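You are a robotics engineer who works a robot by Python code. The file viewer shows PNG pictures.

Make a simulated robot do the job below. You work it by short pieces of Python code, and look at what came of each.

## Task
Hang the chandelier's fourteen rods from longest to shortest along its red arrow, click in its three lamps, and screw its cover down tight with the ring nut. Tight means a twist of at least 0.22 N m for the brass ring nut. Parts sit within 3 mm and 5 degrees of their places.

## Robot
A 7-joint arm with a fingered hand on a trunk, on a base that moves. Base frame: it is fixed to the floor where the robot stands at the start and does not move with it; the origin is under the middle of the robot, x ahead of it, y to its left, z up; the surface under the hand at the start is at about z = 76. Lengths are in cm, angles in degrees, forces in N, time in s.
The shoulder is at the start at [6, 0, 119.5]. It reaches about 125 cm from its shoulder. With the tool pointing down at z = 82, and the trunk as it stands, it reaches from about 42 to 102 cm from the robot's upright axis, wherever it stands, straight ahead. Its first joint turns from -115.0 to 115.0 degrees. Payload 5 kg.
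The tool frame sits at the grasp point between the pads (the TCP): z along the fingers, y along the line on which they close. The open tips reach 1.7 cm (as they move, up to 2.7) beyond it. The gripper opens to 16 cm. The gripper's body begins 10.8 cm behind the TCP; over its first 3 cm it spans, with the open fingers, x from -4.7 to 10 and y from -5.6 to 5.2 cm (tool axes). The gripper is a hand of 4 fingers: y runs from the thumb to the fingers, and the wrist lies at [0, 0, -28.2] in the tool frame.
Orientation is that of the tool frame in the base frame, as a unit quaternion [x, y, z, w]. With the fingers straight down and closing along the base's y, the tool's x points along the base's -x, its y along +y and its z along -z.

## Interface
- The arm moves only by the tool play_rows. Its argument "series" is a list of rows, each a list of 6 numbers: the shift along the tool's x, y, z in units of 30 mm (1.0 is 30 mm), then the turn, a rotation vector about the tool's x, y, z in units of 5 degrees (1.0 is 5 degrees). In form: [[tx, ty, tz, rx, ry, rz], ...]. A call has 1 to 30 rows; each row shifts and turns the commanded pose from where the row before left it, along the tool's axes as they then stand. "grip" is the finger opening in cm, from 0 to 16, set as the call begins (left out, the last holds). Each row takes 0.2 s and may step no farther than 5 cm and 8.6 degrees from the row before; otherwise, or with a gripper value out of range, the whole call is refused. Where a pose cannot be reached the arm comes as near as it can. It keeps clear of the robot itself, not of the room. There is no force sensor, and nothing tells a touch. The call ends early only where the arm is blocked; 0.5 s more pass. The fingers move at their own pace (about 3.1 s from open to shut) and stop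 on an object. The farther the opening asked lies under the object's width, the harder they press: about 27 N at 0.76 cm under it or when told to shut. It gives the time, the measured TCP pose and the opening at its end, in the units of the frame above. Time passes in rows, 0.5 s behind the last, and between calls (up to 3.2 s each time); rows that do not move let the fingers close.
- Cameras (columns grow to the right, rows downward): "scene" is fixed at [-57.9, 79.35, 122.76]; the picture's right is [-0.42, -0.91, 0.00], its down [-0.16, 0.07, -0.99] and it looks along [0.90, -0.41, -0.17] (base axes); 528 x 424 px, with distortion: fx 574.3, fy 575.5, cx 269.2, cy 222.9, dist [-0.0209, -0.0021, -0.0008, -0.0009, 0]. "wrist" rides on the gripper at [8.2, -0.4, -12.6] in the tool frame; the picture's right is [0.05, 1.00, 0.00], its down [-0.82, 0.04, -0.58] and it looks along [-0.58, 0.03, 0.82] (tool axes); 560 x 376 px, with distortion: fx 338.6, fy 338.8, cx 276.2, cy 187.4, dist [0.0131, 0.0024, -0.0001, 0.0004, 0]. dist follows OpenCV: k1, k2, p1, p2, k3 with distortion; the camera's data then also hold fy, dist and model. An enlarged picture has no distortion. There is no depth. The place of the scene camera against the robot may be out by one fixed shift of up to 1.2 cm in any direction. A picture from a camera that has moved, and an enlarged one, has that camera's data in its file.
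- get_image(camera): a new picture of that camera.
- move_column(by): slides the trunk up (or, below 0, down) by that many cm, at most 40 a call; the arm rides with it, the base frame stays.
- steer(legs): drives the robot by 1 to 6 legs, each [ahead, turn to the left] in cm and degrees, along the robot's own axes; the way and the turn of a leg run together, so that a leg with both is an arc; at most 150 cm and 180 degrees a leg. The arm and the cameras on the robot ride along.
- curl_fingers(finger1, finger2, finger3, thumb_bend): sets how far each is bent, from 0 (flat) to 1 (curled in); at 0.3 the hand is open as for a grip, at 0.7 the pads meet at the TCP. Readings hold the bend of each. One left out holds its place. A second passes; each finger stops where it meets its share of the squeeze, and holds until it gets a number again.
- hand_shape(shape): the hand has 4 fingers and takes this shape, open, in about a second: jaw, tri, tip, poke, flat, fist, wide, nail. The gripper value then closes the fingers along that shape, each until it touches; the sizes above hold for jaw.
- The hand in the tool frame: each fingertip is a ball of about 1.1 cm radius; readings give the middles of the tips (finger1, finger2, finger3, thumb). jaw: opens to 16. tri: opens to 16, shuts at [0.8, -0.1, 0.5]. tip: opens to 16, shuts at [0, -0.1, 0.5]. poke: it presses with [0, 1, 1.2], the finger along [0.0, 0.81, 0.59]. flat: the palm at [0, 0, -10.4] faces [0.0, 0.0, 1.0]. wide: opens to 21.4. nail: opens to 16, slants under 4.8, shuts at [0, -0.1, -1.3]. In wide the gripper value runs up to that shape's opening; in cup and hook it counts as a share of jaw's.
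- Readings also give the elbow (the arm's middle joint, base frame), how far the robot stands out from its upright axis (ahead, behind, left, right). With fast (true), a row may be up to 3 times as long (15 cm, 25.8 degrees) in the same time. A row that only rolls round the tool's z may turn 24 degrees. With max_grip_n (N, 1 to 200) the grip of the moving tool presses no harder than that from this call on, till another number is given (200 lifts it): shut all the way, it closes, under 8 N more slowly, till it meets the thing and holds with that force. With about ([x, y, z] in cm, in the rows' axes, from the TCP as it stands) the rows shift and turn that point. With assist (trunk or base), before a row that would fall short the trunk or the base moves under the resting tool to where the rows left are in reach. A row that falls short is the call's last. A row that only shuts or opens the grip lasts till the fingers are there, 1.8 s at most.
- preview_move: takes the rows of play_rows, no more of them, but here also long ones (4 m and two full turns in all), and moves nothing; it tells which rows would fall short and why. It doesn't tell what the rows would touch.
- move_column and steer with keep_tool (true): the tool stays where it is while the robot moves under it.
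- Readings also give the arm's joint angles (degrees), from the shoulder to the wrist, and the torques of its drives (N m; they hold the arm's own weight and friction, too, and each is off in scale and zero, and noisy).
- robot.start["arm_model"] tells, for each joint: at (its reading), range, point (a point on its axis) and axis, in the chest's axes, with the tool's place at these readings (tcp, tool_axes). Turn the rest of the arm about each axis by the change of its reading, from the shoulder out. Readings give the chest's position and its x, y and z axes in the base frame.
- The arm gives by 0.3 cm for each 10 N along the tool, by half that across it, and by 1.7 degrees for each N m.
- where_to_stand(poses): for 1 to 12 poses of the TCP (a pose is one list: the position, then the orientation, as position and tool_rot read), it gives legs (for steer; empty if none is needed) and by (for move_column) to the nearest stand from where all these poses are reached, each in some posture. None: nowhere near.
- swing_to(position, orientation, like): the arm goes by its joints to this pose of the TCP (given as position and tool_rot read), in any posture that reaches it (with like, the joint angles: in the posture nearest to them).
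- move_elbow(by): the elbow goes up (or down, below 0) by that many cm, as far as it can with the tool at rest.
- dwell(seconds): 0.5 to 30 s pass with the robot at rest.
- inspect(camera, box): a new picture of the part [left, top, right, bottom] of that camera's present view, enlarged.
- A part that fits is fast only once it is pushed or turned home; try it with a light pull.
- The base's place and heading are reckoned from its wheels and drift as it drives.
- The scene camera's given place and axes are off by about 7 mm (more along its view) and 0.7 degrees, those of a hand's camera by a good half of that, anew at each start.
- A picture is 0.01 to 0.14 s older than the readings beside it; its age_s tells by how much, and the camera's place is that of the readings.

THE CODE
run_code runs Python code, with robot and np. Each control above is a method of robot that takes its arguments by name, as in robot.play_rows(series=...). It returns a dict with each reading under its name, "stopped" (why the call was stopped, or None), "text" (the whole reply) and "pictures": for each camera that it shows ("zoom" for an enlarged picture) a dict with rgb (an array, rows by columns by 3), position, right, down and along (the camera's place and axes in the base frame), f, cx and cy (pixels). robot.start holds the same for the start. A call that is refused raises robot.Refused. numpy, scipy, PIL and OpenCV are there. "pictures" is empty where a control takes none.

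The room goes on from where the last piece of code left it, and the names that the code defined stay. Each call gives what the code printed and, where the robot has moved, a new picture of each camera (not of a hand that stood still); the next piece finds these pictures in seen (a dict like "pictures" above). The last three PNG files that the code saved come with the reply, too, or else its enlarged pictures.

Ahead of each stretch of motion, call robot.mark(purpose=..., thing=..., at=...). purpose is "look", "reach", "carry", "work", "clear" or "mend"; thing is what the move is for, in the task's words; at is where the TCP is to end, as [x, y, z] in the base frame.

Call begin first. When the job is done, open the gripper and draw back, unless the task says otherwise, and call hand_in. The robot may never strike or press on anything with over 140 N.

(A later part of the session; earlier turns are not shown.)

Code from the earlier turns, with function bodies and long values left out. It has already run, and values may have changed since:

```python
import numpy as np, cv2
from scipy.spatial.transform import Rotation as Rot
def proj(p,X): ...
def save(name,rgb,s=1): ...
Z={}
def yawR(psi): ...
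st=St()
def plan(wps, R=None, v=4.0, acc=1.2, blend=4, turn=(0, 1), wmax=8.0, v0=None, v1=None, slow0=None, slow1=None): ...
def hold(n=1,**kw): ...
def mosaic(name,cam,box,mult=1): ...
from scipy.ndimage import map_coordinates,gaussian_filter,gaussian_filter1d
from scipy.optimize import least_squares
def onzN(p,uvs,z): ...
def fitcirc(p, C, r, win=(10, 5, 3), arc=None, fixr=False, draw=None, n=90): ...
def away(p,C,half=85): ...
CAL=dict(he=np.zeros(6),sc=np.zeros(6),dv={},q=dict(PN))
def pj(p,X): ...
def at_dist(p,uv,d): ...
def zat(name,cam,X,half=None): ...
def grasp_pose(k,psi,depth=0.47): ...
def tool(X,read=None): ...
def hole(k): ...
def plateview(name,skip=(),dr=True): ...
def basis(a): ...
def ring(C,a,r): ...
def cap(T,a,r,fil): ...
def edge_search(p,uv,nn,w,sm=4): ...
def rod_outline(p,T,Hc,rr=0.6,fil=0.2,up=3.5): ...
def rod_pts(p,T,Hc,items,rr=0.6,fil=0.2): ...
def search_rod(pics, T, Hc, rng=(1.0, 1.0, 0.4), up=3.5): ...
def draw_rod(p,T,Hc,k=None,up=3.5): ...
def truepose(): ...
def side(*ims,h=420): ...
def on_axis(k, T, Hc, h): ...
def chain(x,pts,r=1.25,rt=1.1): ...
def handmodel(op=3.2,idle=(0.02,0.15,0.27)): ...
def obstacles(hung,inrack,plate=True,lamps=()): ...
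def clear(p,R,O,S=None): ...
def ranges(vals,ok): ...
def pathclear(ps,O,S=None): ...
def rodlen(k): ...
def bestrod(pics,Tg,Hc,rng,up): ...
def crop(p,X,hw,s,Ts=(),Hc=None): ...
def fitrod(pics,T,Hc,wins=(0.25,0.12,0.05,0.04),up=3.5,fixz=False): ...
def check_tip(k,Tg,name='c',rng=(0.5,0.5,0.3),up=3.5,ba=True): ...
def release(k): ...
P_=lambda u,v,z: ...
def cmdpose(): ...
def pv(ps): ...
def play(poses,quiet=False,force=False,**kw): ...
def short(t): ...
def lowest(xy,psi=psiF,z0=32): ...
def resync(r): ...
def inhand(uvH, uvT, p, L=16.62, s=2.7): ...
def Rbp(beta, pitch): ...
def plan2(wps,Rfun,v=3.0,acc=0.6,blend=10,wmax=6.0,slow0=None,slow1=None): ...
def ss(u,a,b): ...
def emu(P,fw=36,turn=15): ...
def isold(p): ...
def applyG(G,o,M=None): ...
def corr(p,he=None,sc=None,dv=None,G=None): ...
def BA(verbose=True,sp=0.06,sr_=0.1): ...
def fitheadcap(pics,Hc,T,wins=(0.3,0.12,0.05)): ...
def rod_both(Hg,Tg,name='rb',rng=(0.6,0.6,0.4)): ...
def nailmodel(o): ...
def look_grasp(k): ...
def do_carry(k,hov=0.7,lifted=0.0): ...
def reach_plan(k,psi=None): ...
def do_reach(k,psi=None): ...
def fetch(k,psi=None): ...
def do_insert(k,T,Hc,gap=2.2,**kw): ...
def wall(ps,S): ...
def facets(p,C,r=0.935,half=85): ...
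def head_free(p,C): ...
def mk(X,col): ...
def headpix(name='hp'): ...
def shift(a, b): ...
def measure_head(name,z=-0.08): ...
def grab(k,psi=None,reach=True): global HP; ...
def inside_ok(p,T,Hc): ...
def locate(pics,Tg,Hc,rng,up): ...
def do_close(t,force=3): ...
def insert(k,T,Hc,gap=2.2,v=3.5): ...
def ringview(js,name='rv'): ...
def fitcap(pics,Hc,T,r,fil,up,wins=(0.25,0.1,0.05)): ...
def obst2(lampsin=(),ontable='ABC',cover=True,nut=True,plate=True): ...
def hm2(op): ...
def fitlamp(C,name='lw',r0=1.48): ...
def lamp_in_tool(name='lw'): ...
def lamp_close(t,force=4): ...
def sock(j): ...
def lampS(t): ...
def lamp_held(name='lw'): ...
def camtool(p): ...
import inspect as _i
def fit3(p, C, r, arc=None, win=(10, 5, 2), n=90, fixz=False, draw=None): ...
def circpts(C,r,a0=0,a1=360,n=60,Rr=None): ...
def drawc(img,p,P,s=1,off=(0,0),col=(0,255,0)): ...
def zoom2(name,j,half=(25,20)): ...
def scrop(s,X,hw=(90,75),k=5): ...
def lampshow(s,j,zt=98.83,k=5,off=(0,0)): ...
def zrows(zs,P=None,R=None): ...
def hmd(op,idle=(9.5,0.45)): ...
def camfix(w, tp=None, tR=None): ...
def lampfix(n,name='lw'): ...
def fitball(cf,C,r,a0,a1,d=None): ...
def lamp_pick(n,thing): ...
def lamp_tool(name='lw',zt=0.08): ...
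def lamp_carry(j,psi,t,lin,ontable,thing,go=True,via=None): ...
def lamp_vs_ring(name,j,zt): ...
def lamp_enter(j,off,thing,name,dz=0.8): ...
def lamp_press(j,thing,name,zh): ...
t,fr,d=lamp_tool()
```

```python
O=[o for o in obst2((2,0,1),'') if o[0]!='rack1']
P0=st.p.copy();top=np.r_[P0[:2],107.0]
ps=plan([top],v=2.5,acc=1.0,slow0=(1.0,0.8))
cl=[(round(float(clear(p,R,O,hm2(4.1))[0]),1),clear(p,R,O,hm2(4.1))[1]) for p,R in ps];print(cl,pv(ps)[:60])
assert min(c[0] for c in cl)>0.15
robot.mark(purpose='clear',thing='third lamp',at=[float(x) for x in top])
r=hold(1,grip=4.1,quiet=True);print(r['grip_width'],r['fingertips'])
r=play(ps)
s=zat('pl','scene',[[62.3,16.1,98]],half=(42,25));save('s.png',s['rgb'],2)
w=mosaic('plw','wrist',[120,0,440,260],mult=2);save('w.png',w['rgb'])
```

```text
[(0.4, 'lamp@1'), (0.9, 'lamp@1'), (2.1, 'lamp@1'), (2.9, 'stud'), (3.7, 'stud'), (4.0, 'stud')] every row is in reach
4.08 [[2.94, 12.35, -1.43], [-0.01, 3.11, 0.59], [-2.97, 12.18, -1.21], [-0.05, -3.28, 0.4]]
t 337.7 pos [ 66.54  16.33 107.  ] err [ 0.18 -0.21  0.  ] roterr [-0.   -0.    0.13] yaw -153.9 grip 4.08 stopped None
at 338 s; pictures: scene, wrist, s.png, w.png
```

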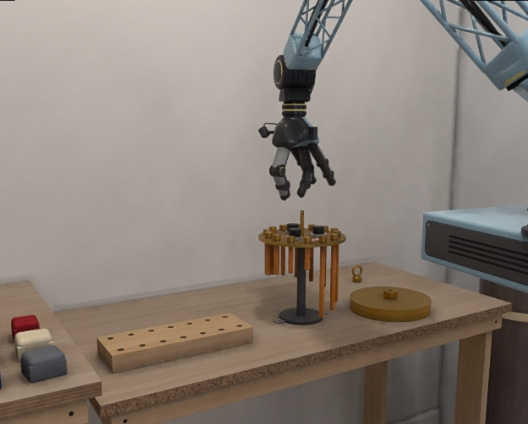

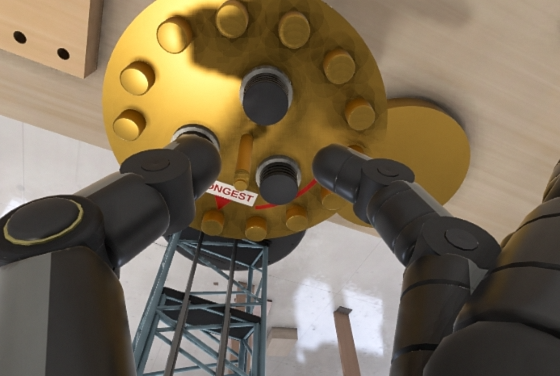

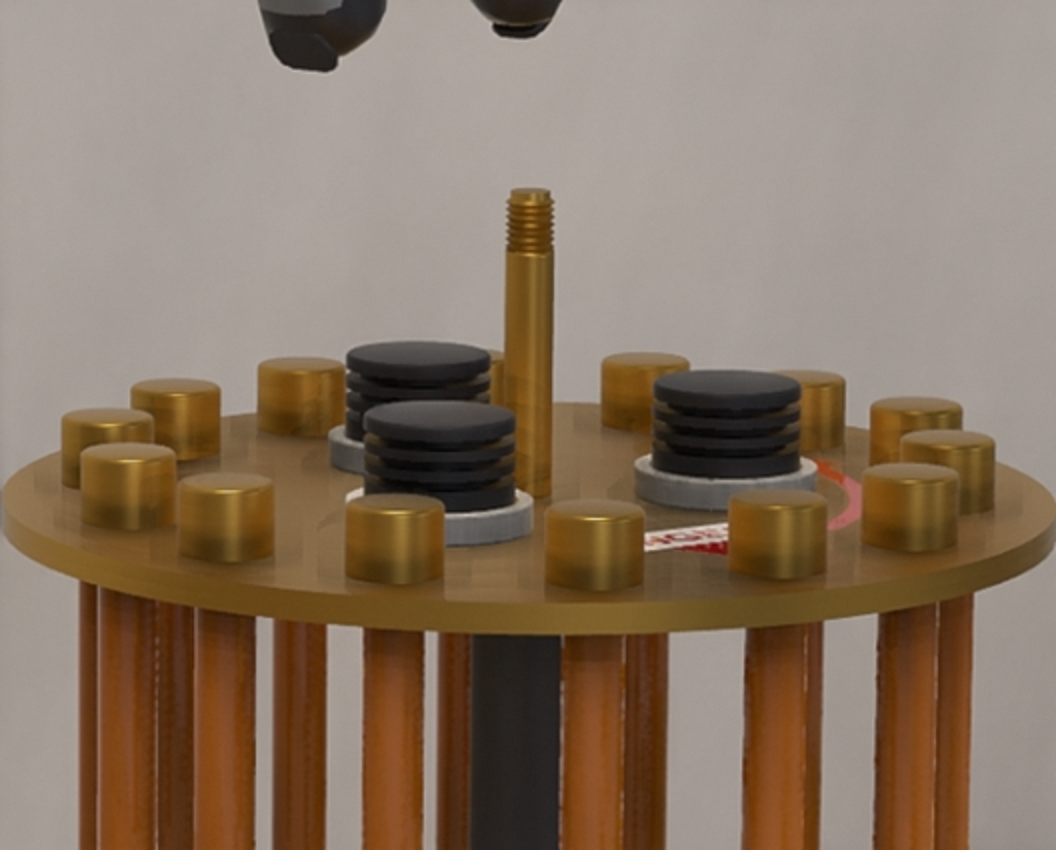

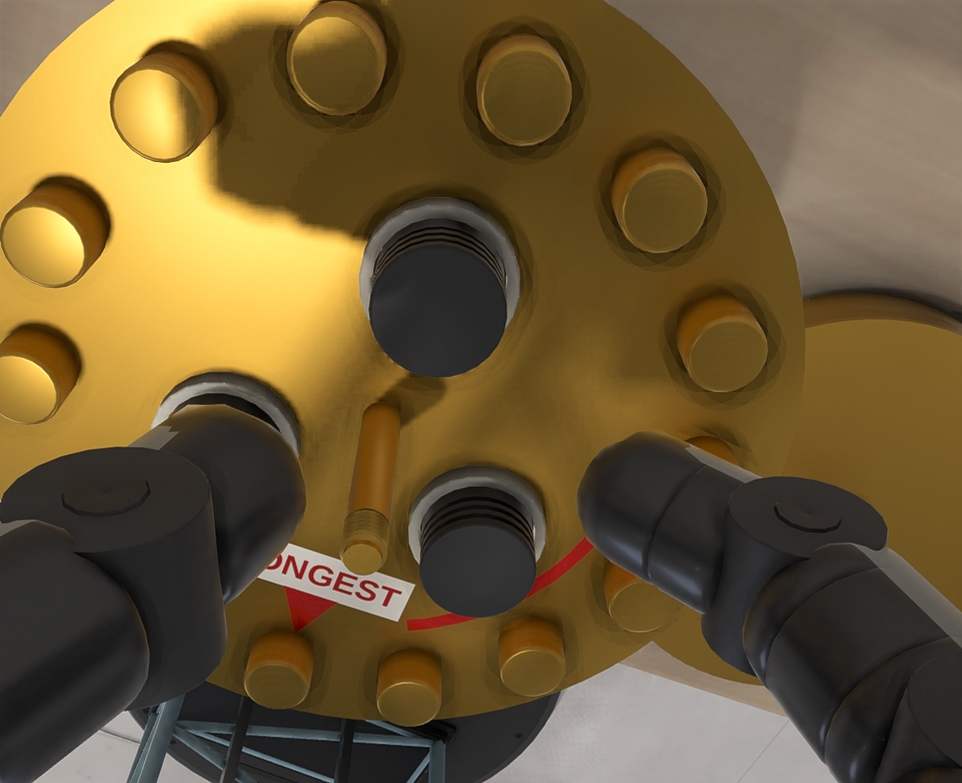

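```python
s=zat('rods','scene',[[62.3,16.1,98],[62.3,16.1,78]],half=(48,12));cs=corr(s)
img=cv2.resize(s['rgb'],None,fx=1.6,fy=1.6,interpolation=cv2.INTER_CUBIC)
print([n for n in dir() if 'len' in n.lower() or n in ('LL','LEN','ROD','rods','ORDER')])
for k in range(14):
    h=hole(k);u=proj(cs,[[h[0],h[1],98.6]])[0]*1.6
    cv2.putText(img,str(k),(int(u[0]-8),int(u[1])),cv2.FONT_HERSHEY_SIMPLEX,0.55,(0,0,255),2)
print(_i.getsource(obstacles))
save('s.png',img)
```

```text
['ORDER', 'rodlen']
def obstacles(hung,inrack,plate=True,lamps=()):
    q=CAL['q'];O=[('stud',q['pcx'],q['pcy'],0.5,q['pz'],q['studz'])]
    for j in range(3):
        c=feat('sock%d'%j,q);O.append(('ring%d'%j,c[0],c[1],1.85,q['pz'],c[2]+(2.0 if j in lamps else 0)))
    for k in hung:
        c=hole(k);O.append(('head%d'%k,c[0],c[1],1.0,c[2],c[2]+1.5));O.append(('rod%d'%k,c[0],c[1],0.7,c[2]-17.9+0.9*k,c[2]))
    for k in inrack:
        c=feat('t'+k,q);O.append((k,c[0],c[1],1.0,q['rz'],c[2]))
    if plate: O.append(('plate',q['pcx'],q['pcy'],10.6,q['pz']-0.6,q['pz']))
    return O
at 338 s; pictures: s.png
```

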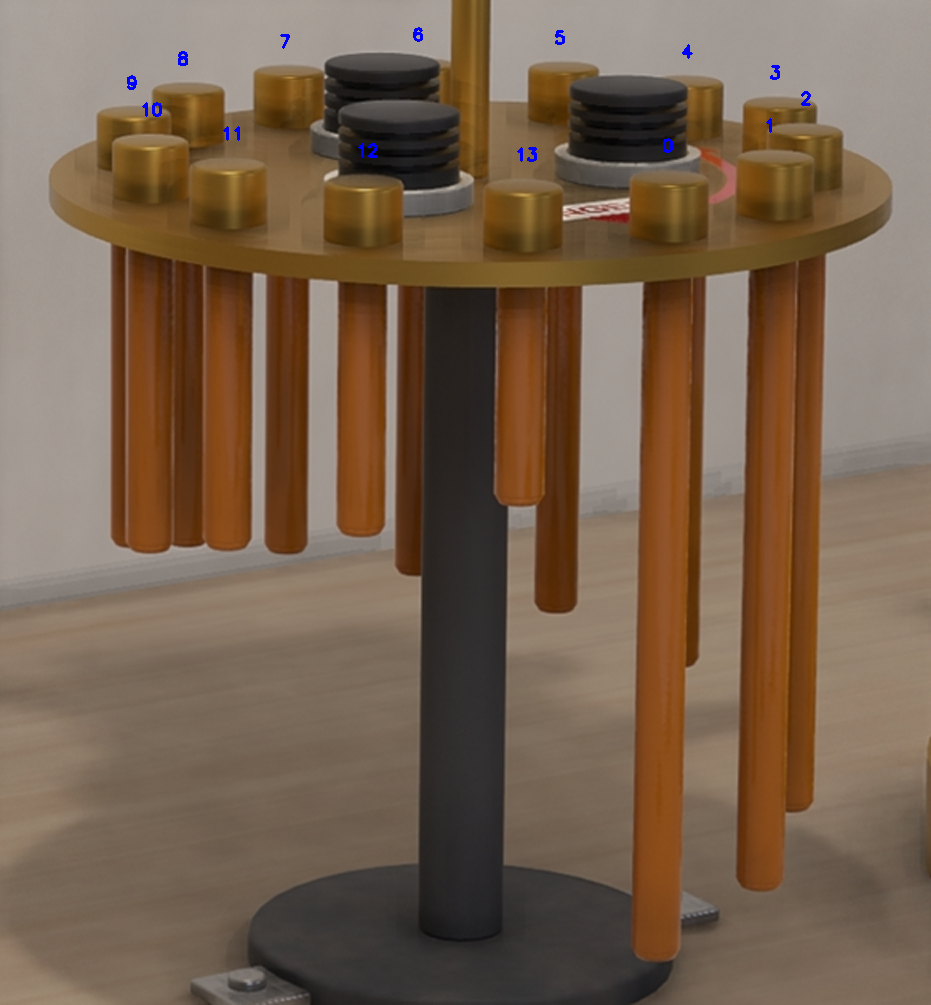

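```python
bot={0:961,1:891,2:811,4:666,5:613,6:576,7:553,8:547,9:547,10:552,11:550,12:536,13:506}
from scipy.optimize import brentq
for k,v in bot.items():
    h=hole(k);f=lambda z:proj(cs,circpts([h[0],h[1],z],0.55))[:,1].max()*1.6-v
    print(k,round(96.63-brentq(f,70,96),2),end='; ')
print();print(CAL['q'])
```

```text
0 18.01; 1 17.1; 2 16.16; 4 14.38; 5 13.5; 6 12.61; 7 11.66; 8 10.8; 9 9.86; 10 8.99; 11 8.07; 12 7.17; 13 6.3; 
{'pcx': np.float64(62.299092239711655), 'pcy': np.float64(16.098057576734522), 'pz': np.float64(96.62001645660364), 'pR': np.float64(8.487961858885019), 'pph': np.float64(186.31449448507496), 'sr': np.float64(3.995907750801367), 'sdz': np.float64(0.6094095074439017), 'studz': np.float64(102.7800137225374), 'rx': np.float64(55.57475514040209), 'ry': np.float64(49.51194244315013), 'rang': np.float64(96.36067147920716), 'rp': np.float64(4.3918626061362245), 'rg': np.float64(6.986741430057819), 'rz': np.float64(79.7143496180839), 't0': np.float64(95.91698504745806), 'ts': np.float64(0.8976027433238888), 'lAx': np.float64(46.048621076192994), 'lAy': np.float64(19.067699989604737), 'lBx': np.float64(73.98971847107244), 'lBy': np.float64(-27.089373653748083), 'lCx': np.float64(66.53325948048207), 'lCy': np.float64(-23.817176753792058), 'lz': np.float64(78.22320319518809), 'kx': np.float64(58.690030193860196), 'ky': np.float64(-8.070600618423311), 'kz': np.float64(80.97004782507416)}
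at 338 s; pictures: none, as the robot has not moved
```

```python
def hmjaw(op):
    o=(op-1.46)/2;S=[]
    for x in(-3,0,3): S+=chain(x,[(1.56+o,0.6),(3.6+o*0.85,-1.4),(5.3+o*0.5,-5.2),(3.5,-10.4)])+[[x+dx,1.56+o+dy,dz,0.3] for dx in(-0.45,0.45) for dy,dz in((-0.1,1.7),(0.7,1.35))]
    S+=chain(0,[(-2.0-o,0.43),(-3.4-o*0.8,-1.8),(-5.4-o*0.4,-5.1),(-2.5,-10.4)],1.45,1.22)+[[dx,-2.0-o-dy,dz,0.3] for dx in(-0.5,0.5) for dy,dz in((0.3,1.75),(1.0,1.1))]
    U=[[x,y,-13,2.8] for x in(-2,0,2) for y in(-2.8,0,2.8)]+[[8.2,-0.4,-13.2,2.5],[6,-0.4,-14.5,2],[-4.7,0,-13.3,1.7],[-4.7,0,-14.8,1.7],[0,0,-17,4.0],[0,0,-20,3.5],[0,0,-23,3.7],[0,0,-28.2,6.5]]
    return np.vstack([S,U])
RK=yawR(-90);KN=np.array([58.69,-8.07,80.97]);goal=np.r_[KN[:2],83.8]
ps=plan([np.r_[60.5,-8,107],np.r_[KN[:2],95],goal],RK,v=4.0,acc=1.0,blend=6,turn=(0.0,0.8),slow1=(1.5,0.8))
cl=[(round(float(clear(p,R,O,hmjaw(max(5.4,16-i*0.9)))[0]),1),clear(p,R,O,hmjaw(max(5.4,16-i*0.9)))[1]) for i,(p,R) in enumerate(ps)];print(cl,pv(ps)[:60])
assert min(c[0] for c in cl)>0.9
robot.mark(purpose='reach',thing='cover',at=[float(x) for x in goal])
r=robot.hand_shape(shape='jaw');st.last=r;print(r['stopped'],r['fingertips'],r['position'])
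r=play(ps,grip=5.4);print(r['fingertips'],r['joint torques'],r['joint angles'])
w=zat('kn','wrist',[KN],half=(46,40));save('w.png',w['rgb'])
```

```text
[(6.8, 'head10'), (5.3, 'stud'), (3.3, 'stud'), (3.1, 'stud'), (6.4, 'lamp@0'), (7.2, 'head2'), (9.7, 'head2'), (12.3, 'plate'), (12.1, 'plate'), (10.3, 'plate'), (9.6, 'plate'), (7.1, 'head3'), (5.1, 'plate'), (3.6, 'knob'), (2.7, 'knob'), (2.1, 'knob'), (1.7, 'knob')] every row is in reach
None [[3.02, 9.22, 0.55], [0.07, 8.78, 0.86], [-2.96, 9.26, 0.62], [0.05, -9.12, 0.5]] [66.54, 16.35, 106.96]
t 342.5 pos [58.87 -8.05 83.87] err [0.18 0.02 0.07] roterr [0.16 0.   0.16] yaw -89.8 grip 5.35 stopped None
[[2.99, 3.72, 0.61], [-0.07, 3.69, 0.69], [-3.05, 3.72, 0.76], [-0.03, -3.98, 0.4]] [-0.31, -36.93, -3.46, -10.46, 0.82, -0.1, 0.3] [-10.3, 42.6, -17.0, 120.5, 33.2, 21.4, -33.8]
at 342 s; pictures: scene, wrist, w.png
```

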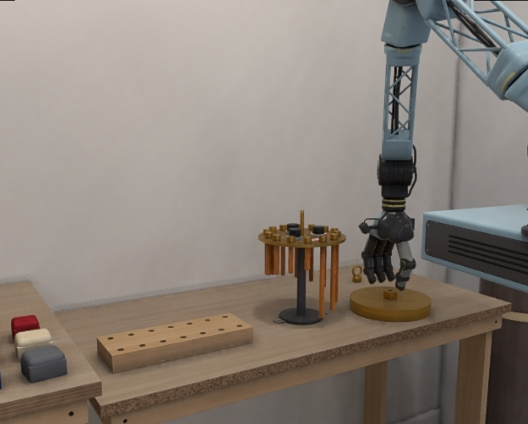

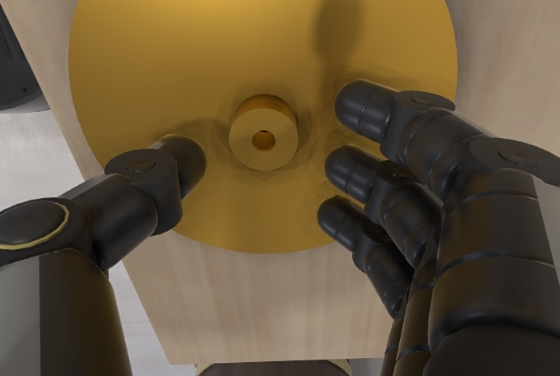

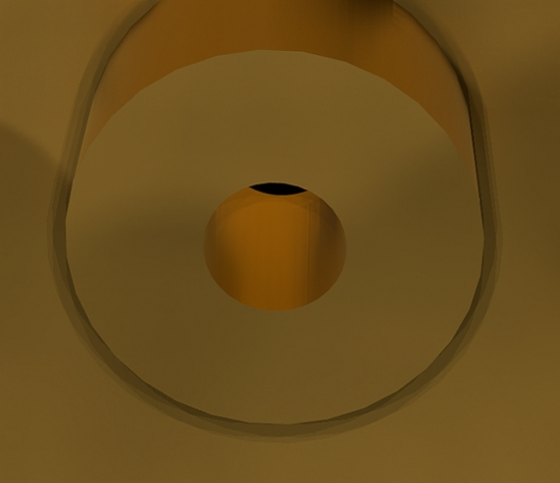

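```python
cf=camfix(Z['kn']);d=Z['kn']['rgb'].copy();tp,tR=Z['kn']['cmd']
h=fitcirc(cf,KN,0.61,win=(25,8,2),arc=away(cf,KN,140),draw=d);print('hole',h)
k_=fitcirc(cf,h[0],1.78,win=(6,3,2),draw=d);print('knob',k_)
cw=corr(Z['kn'],dv=np.zeros(6),G=np.zeros(6));print('by reading',fitcirc(cw,KN,0.61,win=(25,8,2),arc=away(cf,KN,140))[0])
w2=mosaic('cv','wrist',[60,0,470,265],mult=2);cf2=camfix(w2);d2=w2['rgb'].copy()
for z in (78.8,79.03,79.2):
    C=np.r_[h[0][:2],z];print(z,fitcirc(cf2,C,10.3,win=(12,5,2),arc=away(cf2,C,120),n=200,draw=d2 if z==79.03 else None))
s=zat('kns','scene',[KN+[0,0,1]],half=(44,30));cs=corr(s);big=cv2.resize(s['rgb'],None,fx=2,fy=2,interpolation=cv2.INTER_CUBIC)
for z,rr in ((80.97,1.78),(79.03,1.78),(79.03,10.3),(76.03,10.3)): drawc(big,cs,circpts(np.r_[KN[:2],z],rr,n=80),2)
save('w.png',d);save('w2.png',d2);save('s.png',big)
```

```text
hole (array([58.52, -8.01, 80.97]), np.float64(0.6145348718280287), 0.019065654253689328, 1.0)
knob (array([58.52, -8.01, 80.97]), np.float64(1.7895487833140606), 0.24829755668466008, 0.9777777777777777)
by reading [58.59 -8.12 80.97]
78.8 (array([58.51, -8.13, 78.8 ]), np.float64(10.479371716682271), 0.019109359387367925, 0.685)
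79.03 (array([58.51, -8.02, 79.03]), np.float64(10.344325898953654), 0.018731110818635252, 0.685)
79.2 (array([58.51, -7.94, 79.2 ]), np.float64(10.24428222375447), 0.04907055101642408, 0.68)
at 342 s; pictures: w.png, w2.png, s.png
```

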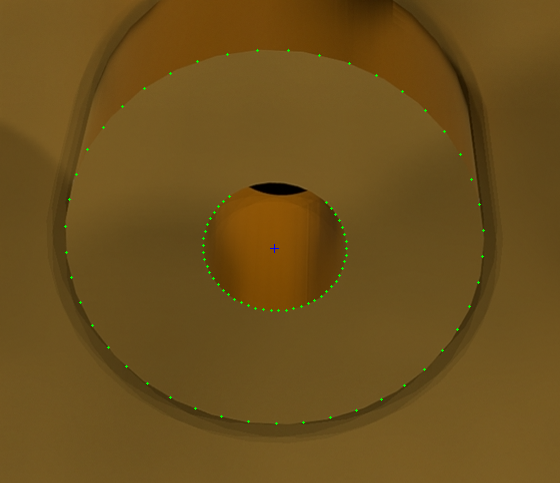

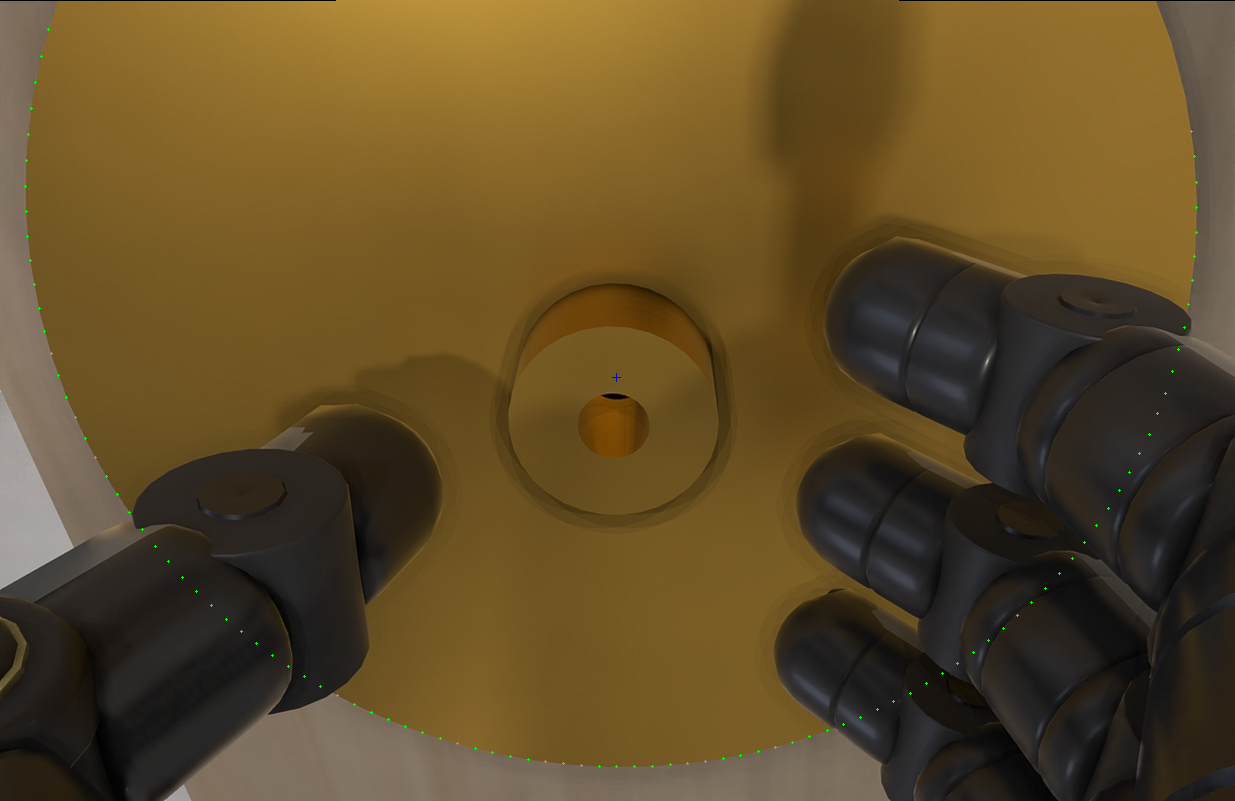

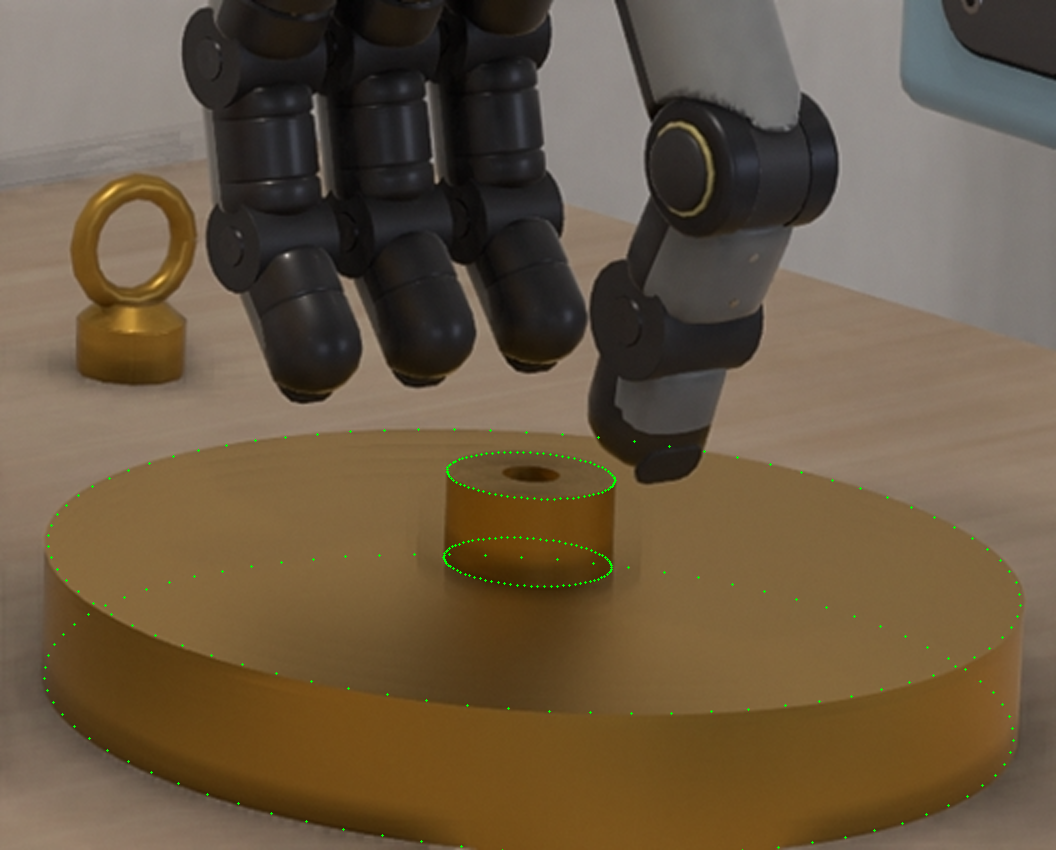

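```python
for (x,y),v in (((0,-4.25),483),((3,3.6),402),((0,3.6),386),((-3,3.6),372)):
    f=lambda z:proj(cs,[tp+[0.15,0,0]+tR.apply([x,y,z])])[0,1]*2-v
    z=brentq(f,0,4);print(x,y,round(z,2),proj(cs,[tp+[0.15,0,0]+tR.apply([x,y,z])])[0]*2)
s=zat('nuts','scene',[[84.3,-14.85,78.5]],half=(14,14));save('s.png',s['rgb'],2);print(s['f'],s['rgb'].shape)
```

```text
0 -4.25 1.91 [650.05 483.  ]
3 3.6 1.82 [315.17 402.  ]
0 3.6 1.81 [428.16 386.  ]
-3 3.6 1.84 [539.25 372.  ]
3431.7 (425, 528, 3)
at 342 s; pictures: s.png
```

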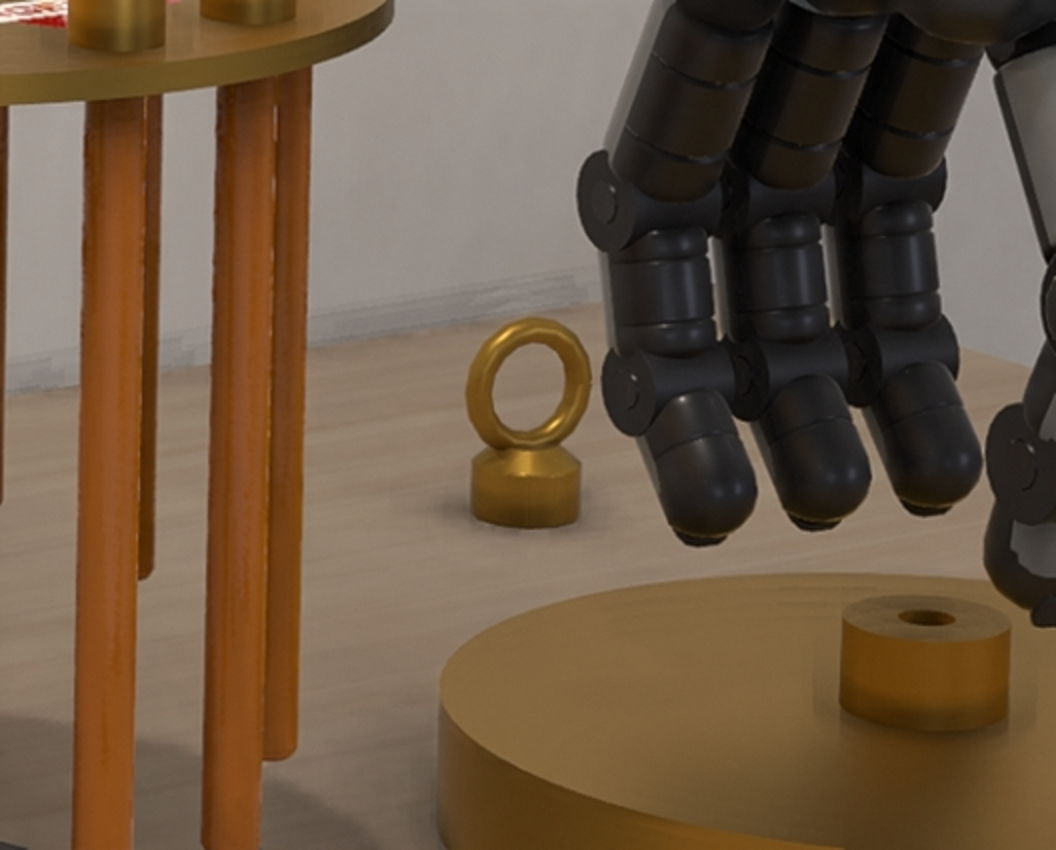

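```python
g=h[0]-st.R.apply([0.06,0.0,0]);g[2]=81.03
robot.mark(purpose='reach',thing='cover',at=[float(x) for x in g])
play(plan([g],v=1.0,acc=0.5),quiet=True)
r=hold(3,grip=0,max_grip_n=15);print(r['fingertips'],r['joint torques'],r['bend'])
def knob_tool(name,zt=0.06,show=True):
    w=mosaic(name,'wrist',[210,135,325,215]);tp,tR=w['cmd'];cf=camfix(w);d=w['rgb'].copy()
    C=tp+tR.apply([0.06,0.0,zt]);hh=fitcirc(cf,C,0.6145,win=(40,10,3,2),arc=away(cf,C,140),draw=d)
    kk=fitcirc(cf,hh[0],1.79*hh[1]/0.6145,win=(6,3,2),arc=(away(cf,C,60)[0]+180,away(cf,C,60)[1]+180),draw=d)
    X=cf['position']+(hh[0]-cf['position'])*0.6145/hh[1]
    print('hole in tool',tR.inv().apply(hh[0]-tp),round(hh[1],4),hh[3],'by size',tR.inv().apply(X-tp),'knob',tR.inv().apply(kk[0]-tp),kk[1])
    return tR.inv().apply(hh[0]-tp),d
kt,d=knob_tool('k1');save('w.png',d)
s=zat('kns','scene',[KN+[0,0,0]],half=(44,30));save('s.png',s['rgb'],2)
```

```text
t 345.7 pos [58.56 -8.18 81.02] err [ 0.04 -0.11 -0.01] roterr [0.16 0.   0.16] yaw -89.8 grip 2.3 stopped None
[[3.04, 1.15, 0.71], [-0.04, 2.69, 0.72], [-2.95, 1.15, 0.7], [0.0, -3.06, 0.54]] [-0.31, -36.36, -2.96, -9.85, 0.64, 0.23, 0.07] [0.69, 0.62, 0.69, 0.61]
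hole in tool [0.1  0.02 0.06] 0.6132 1.0 by size [0.09 0.02 0.09] knob [0.11 0.02 0.06] 1.779028891300622
at 346 s; pictures: scene, wrist, w.png, s.png
```

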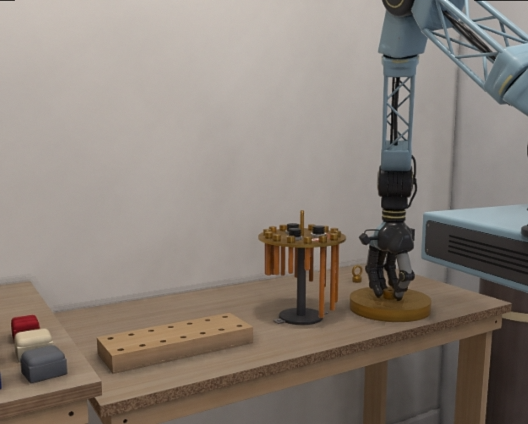

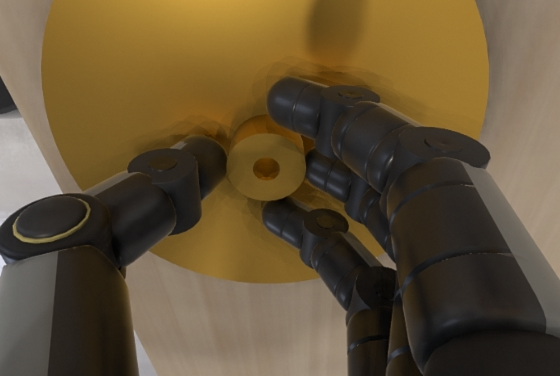

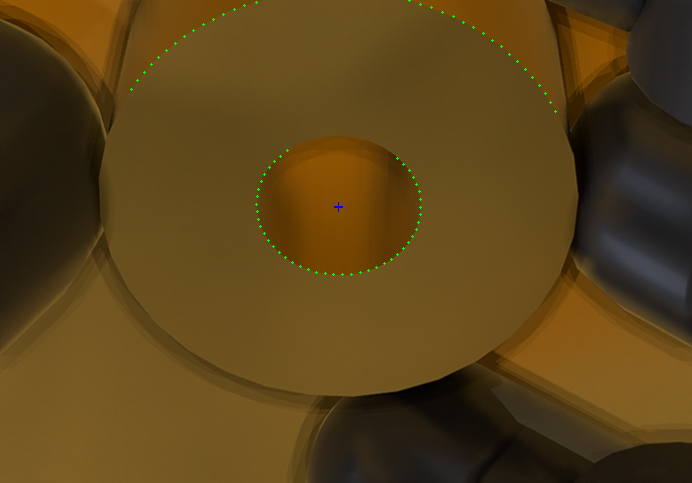

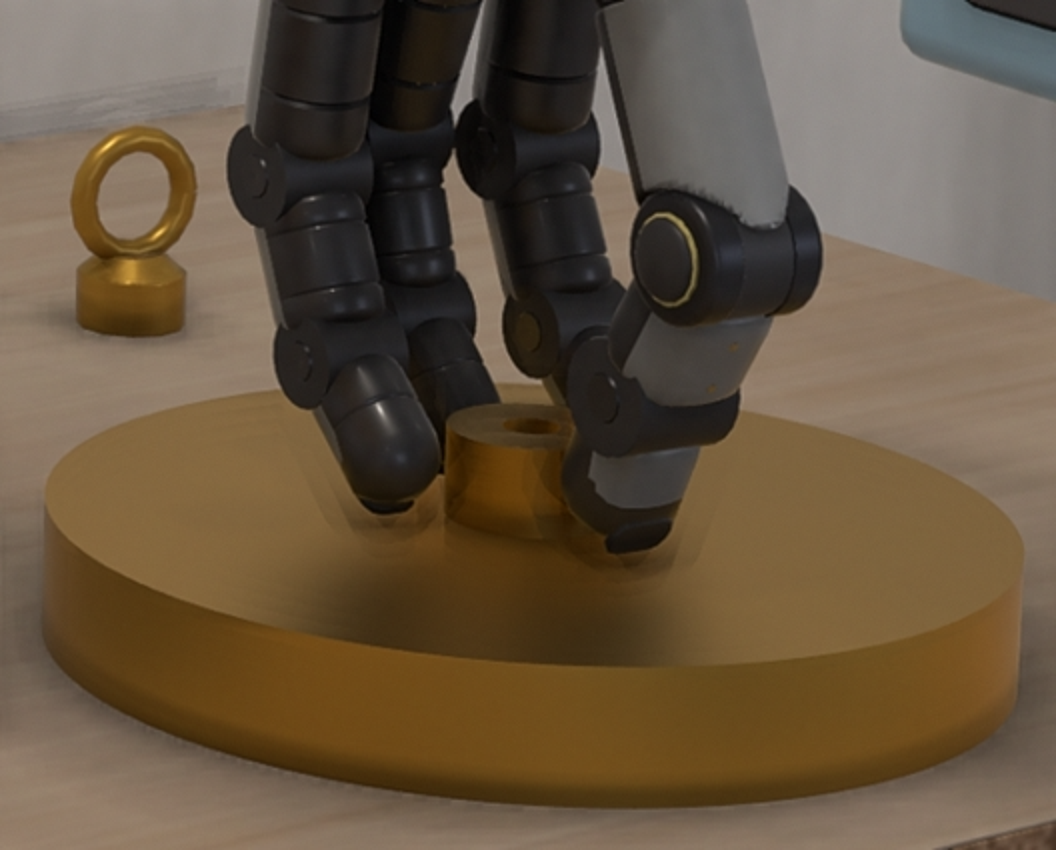

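```python
CG=np.array([62.3,16.1,109.0])
robot.mark(purpose='carry',thing='cover',at=[62.3,16.1,101.7])
r=play(zrows([81.13,81.35,81.7,82.1,82.5]));print(r['fingertips'],r['joint torques'],r['bend'])
def cover_pose(name,draw=True):
    # the cover's pose in the tool frame from the hole, the knob's rim and the cover's rim in the hand camera
    wz=mosaic(name,'wrist',[210,125,325,215]);wl=mosaic(name+'L','wrist',[20,0,520,300],mult=2)
    I=(np.zeros(3),Rot.identity());cz,cl=camfix(wz,*I),camfix(wl,*I)
    x=np.array(cover_pose.x0,float)
    items=[(cz,0.6145,0.0,(40,320)),(cz,1.788,0.0,(-60,60)),(cl,10.344,1.94,(25,130)),(cl,10.344,1.94,(160,200)),(cl,10.344,1.94,(255,335))]
    def pts(x,r_,z,th): return x[:3]+Rot.from_rotvec([x[3],x[4],0],degrees=True).apply(np.c_[r_*np.cos(th),r_*np.sin(th),z+0*th])
    for win in (20,8,3):
        E=[]
        for c,r_,z,a in items:
            th=np.radians(np.linspace(*a,50));uv=proj(c,pts(x,r_,z,th));tt=proj(c,pts(x,r_,z,th+0.001))-uv;tt/=np.linalg.norm(tt,axis=1)[:,None];nn=np.c_[tt[:,1],-tt[:,0]]
            s=np.arange(-win-3,win+3.01,0.25);P=uv[:,None]+s[None,:,None]*nn[:,None];img=c['rgb'].astype(np.float32)
            prof=np.stack([map_coordinates(img[...,k],[P[...,1],P[...,0]],order=1,mode='nearest') for k in range(3)],-1)
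            g=np.linalg.norm(gaussian_filter1d(prof,4,axis=1,order=1),axis=2)*4;g[:,np.abs(s)>win]=0;j=g.argmax(1);e=P[np.arange(len(j)),j]
            ok=(g.max(1)>1.5)&(e[:,0]>3)&(e[:,1]>3)&(e[:,0]<img.shape[1]-4)&(e[:,1]<img.shape[0]-4);E.append((c,r_,z,th[ok],e[ok],nn[ok]))
        res=least_squares(lambda x:np.concatenate([((proj(c,pts(x,r_,z,th))-e)*nn).sum(1) for c,r_,z,th,e,nn in E if len(th)]),x,loss='cauchy',f_scale=max(0.7,win/6));x=res.x
    d=wl['rgb'].copy()
    for c,r_,z,a in items: drawc(d,cl,pts(x,r_,z,np.radians(np.linspace(*a,30))))
    print('cover in tool',x.round(3),'inliers',(np.abs(res.fun)<1.5).mean().round(2),len(res.fun));cover_pose.x0=x;return x,d
cover_pose.x0=[0.1,0.02,0.15,0,0]
x,d=cover_pose('k2');save('w.png',d)
s=zat('kns','scene',[KN+[0,0,0]],half=(44,30));save('s.png',s['rgb'],2)
```

```text
t 347.5 pos [58.54 -8.31 82.43] err [ 0.02 -0.24 -0.07] roterr [0.16 0.   0.16] yaw -89.8 grip 1.64 stopped None
[[2.99, 0.05, 0.25], [-0.05, 2.95, 0.59], [-2.99, 0.08, 0.39], [-0.01, -2.33, 0.32]] [-0.2, -38.19, -4.1, -11.45, 0.62, 0.25, 0.26] [0.74, 0.61, 0.74, 0.64]
cover in tool [-0.02  0.17  0.16  1.61  0.15] inliers 0.61 134
at 348 s; pictures: scene, wrist, w.png, s.png
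```

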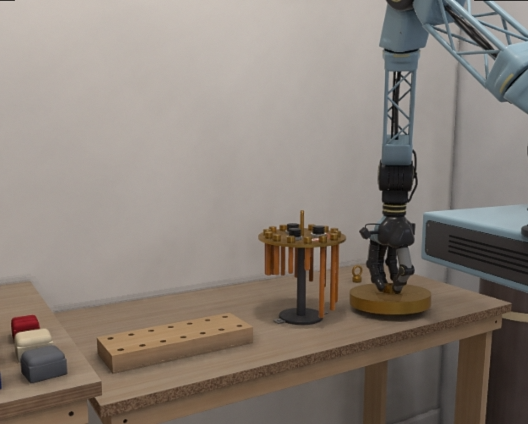

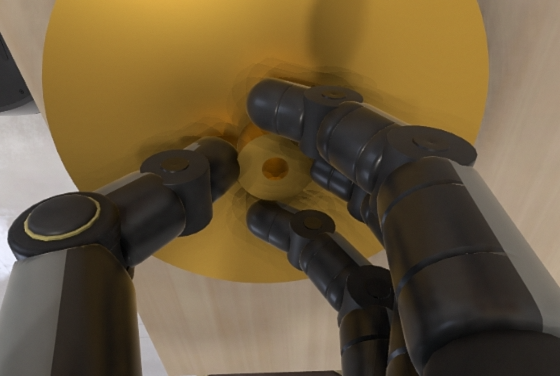

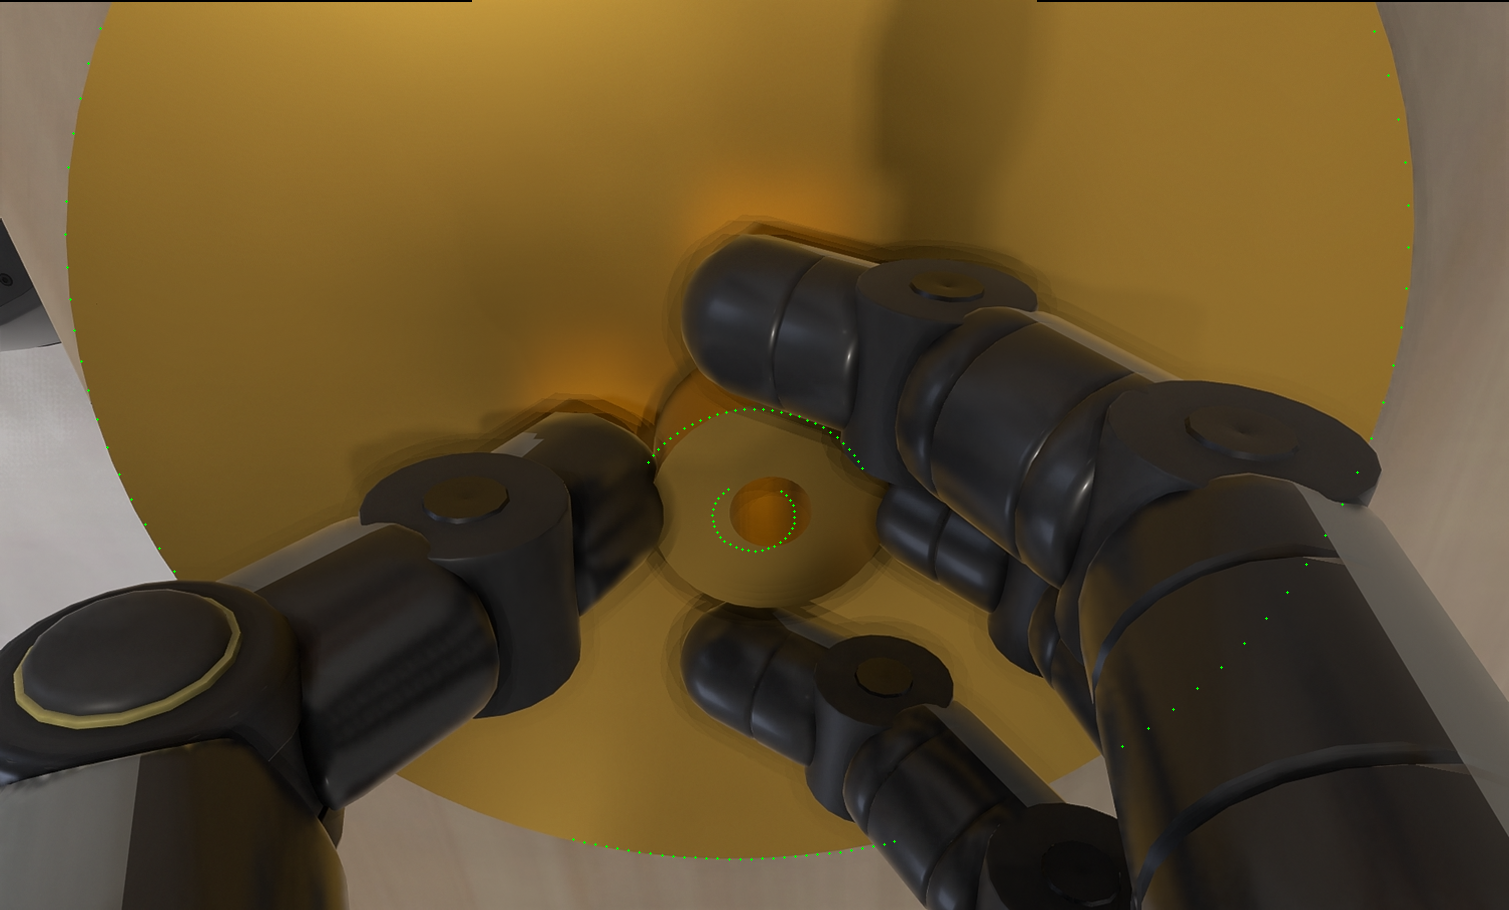

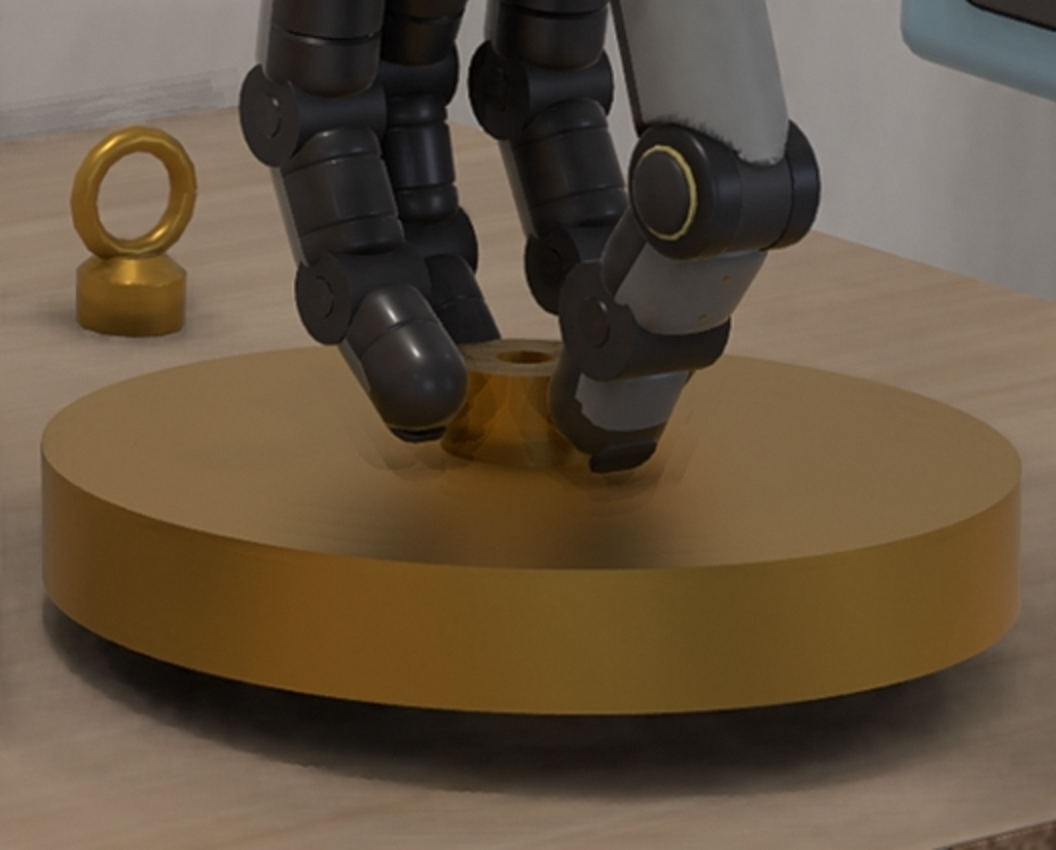

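```python
cover_pose.x0=[0.08,0.42,0.1,4.0,0.0]
x,d=cover_pose('k2');x,d=cover_pose('k2');save('w.png',d)
def cover_scene(name,x,s=None):
    tp,tR=st.p,st.R;K=tp+tR.apply(x[:3]);Rc=tR*Rot.from_rotvec([x[3],x[4],0],degrees=True)
    s=s or zat(name,'scene',[K-[0,0,2]],half=(46,30));cs=corr(s);big=cv2.resize(s['rgb'],None,fx=2,fy=2,interpolation=cv2.INTER_CUBIC)
    for z,rr in ((0,1.788),(1.94,10.344),(4.94,10.344)): drawc(big,cs,circpts(K+Rc.apply([0,0,z]),rr,n=80,Rr=Rc),2)
    return big
save('s.png',cover_scene('k2s',x))
```

```text
cover in tool [ 0.08  0.42  0.15  3.33 -0.04] inliers 0.94 180
cover in tool [ 0.08  0.42  0.15  3.33 -0.04] inliers 0.94 179
at 348 s; pictures: w.png, s.png
```

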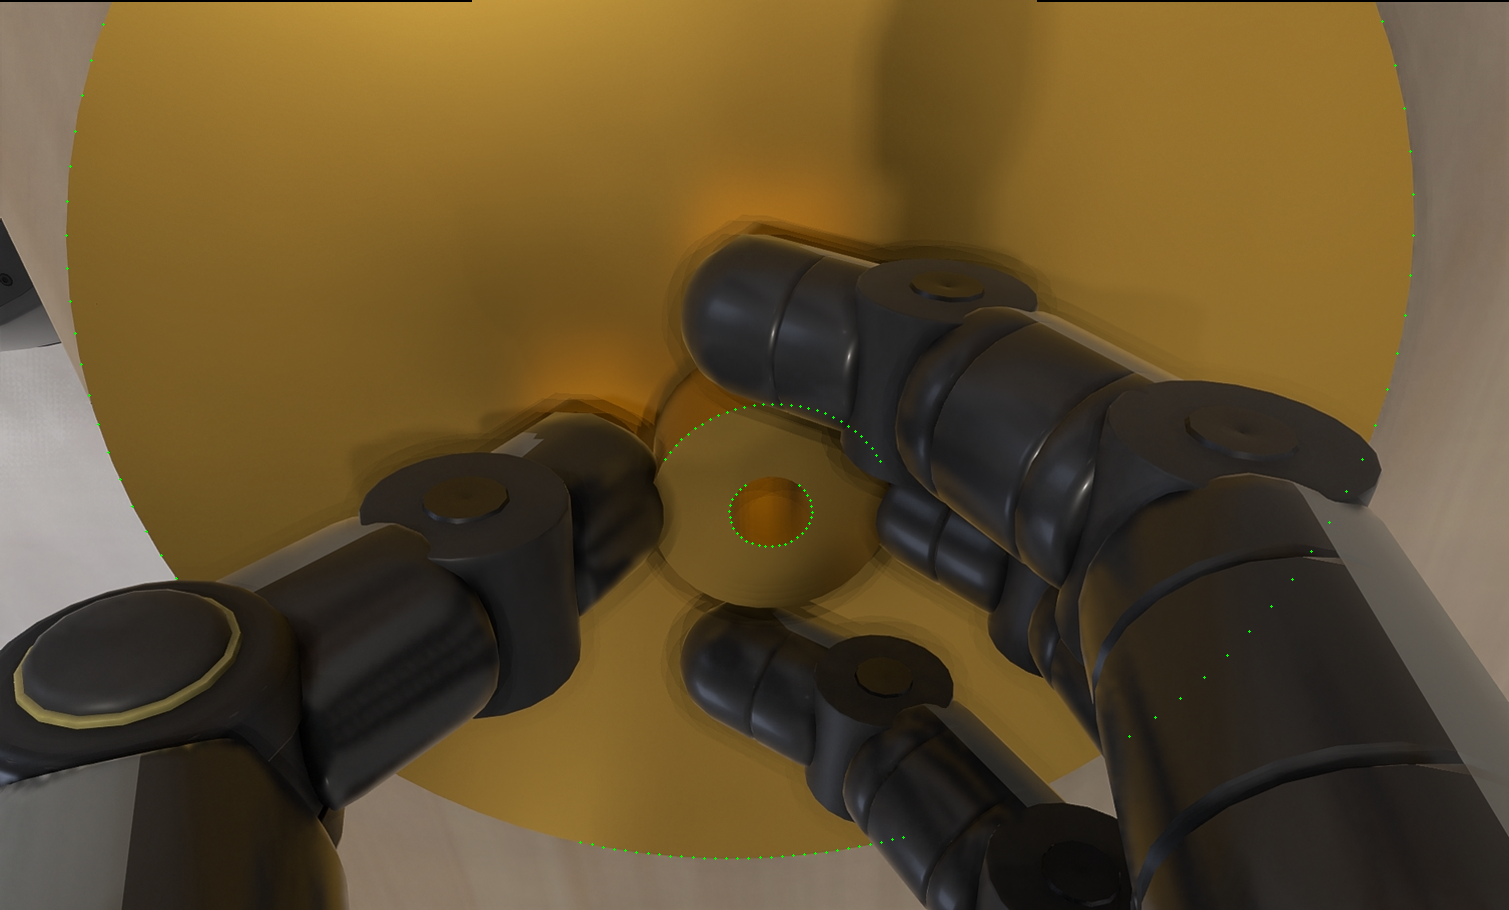

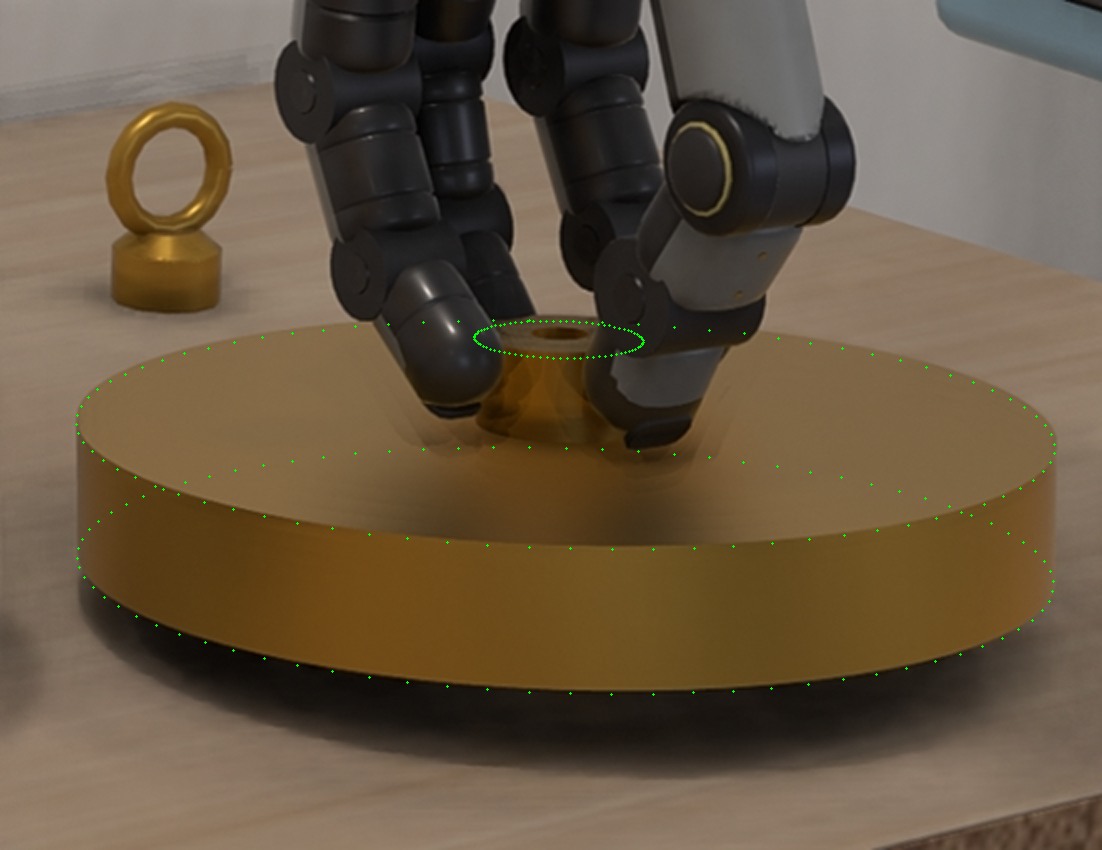

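```python
def Rlev(x,psi=-90): return yawR(psi)*Rot.from_rotvec([x[3],x[4],0],degrees=True).inv()
R1=Rlev(x);p1=st.p+[0,0,0.5]
r=play(plan([p1],R1,v=0.15,acc=0.5,wmax=0.8,v0=0.1,v1=0.1));print(r['fingertips'],r['joint torques'],r['bend'])
x,d=cover_pose('k3');save('s.png',cover_scene('k3s',x))
```

```text
t 349.0 pos [58.6  -8.12 82.95] err [ 0.08 -0.05 -0.05] roterr [-0.04  0.09  0.16] yaw -89.8 grip 1.54 stopped None
[[3.11, 0.08, 0.37], [-0.05, 2.95, 0.59], [-2.99, 0.08, 0.39], [-0.01, -2.4, 0.46]] [-0.2, -37.36, -3.0, -12.61, 0.45, 0.09, 0.3] [0.73, 0.61, 0.74, 0.64]
cover in tool [0.08 0.4  0.17 3.04 0.42] inliers 0.92 191
at 349 s; pictures: scene, wrist, s.png
```

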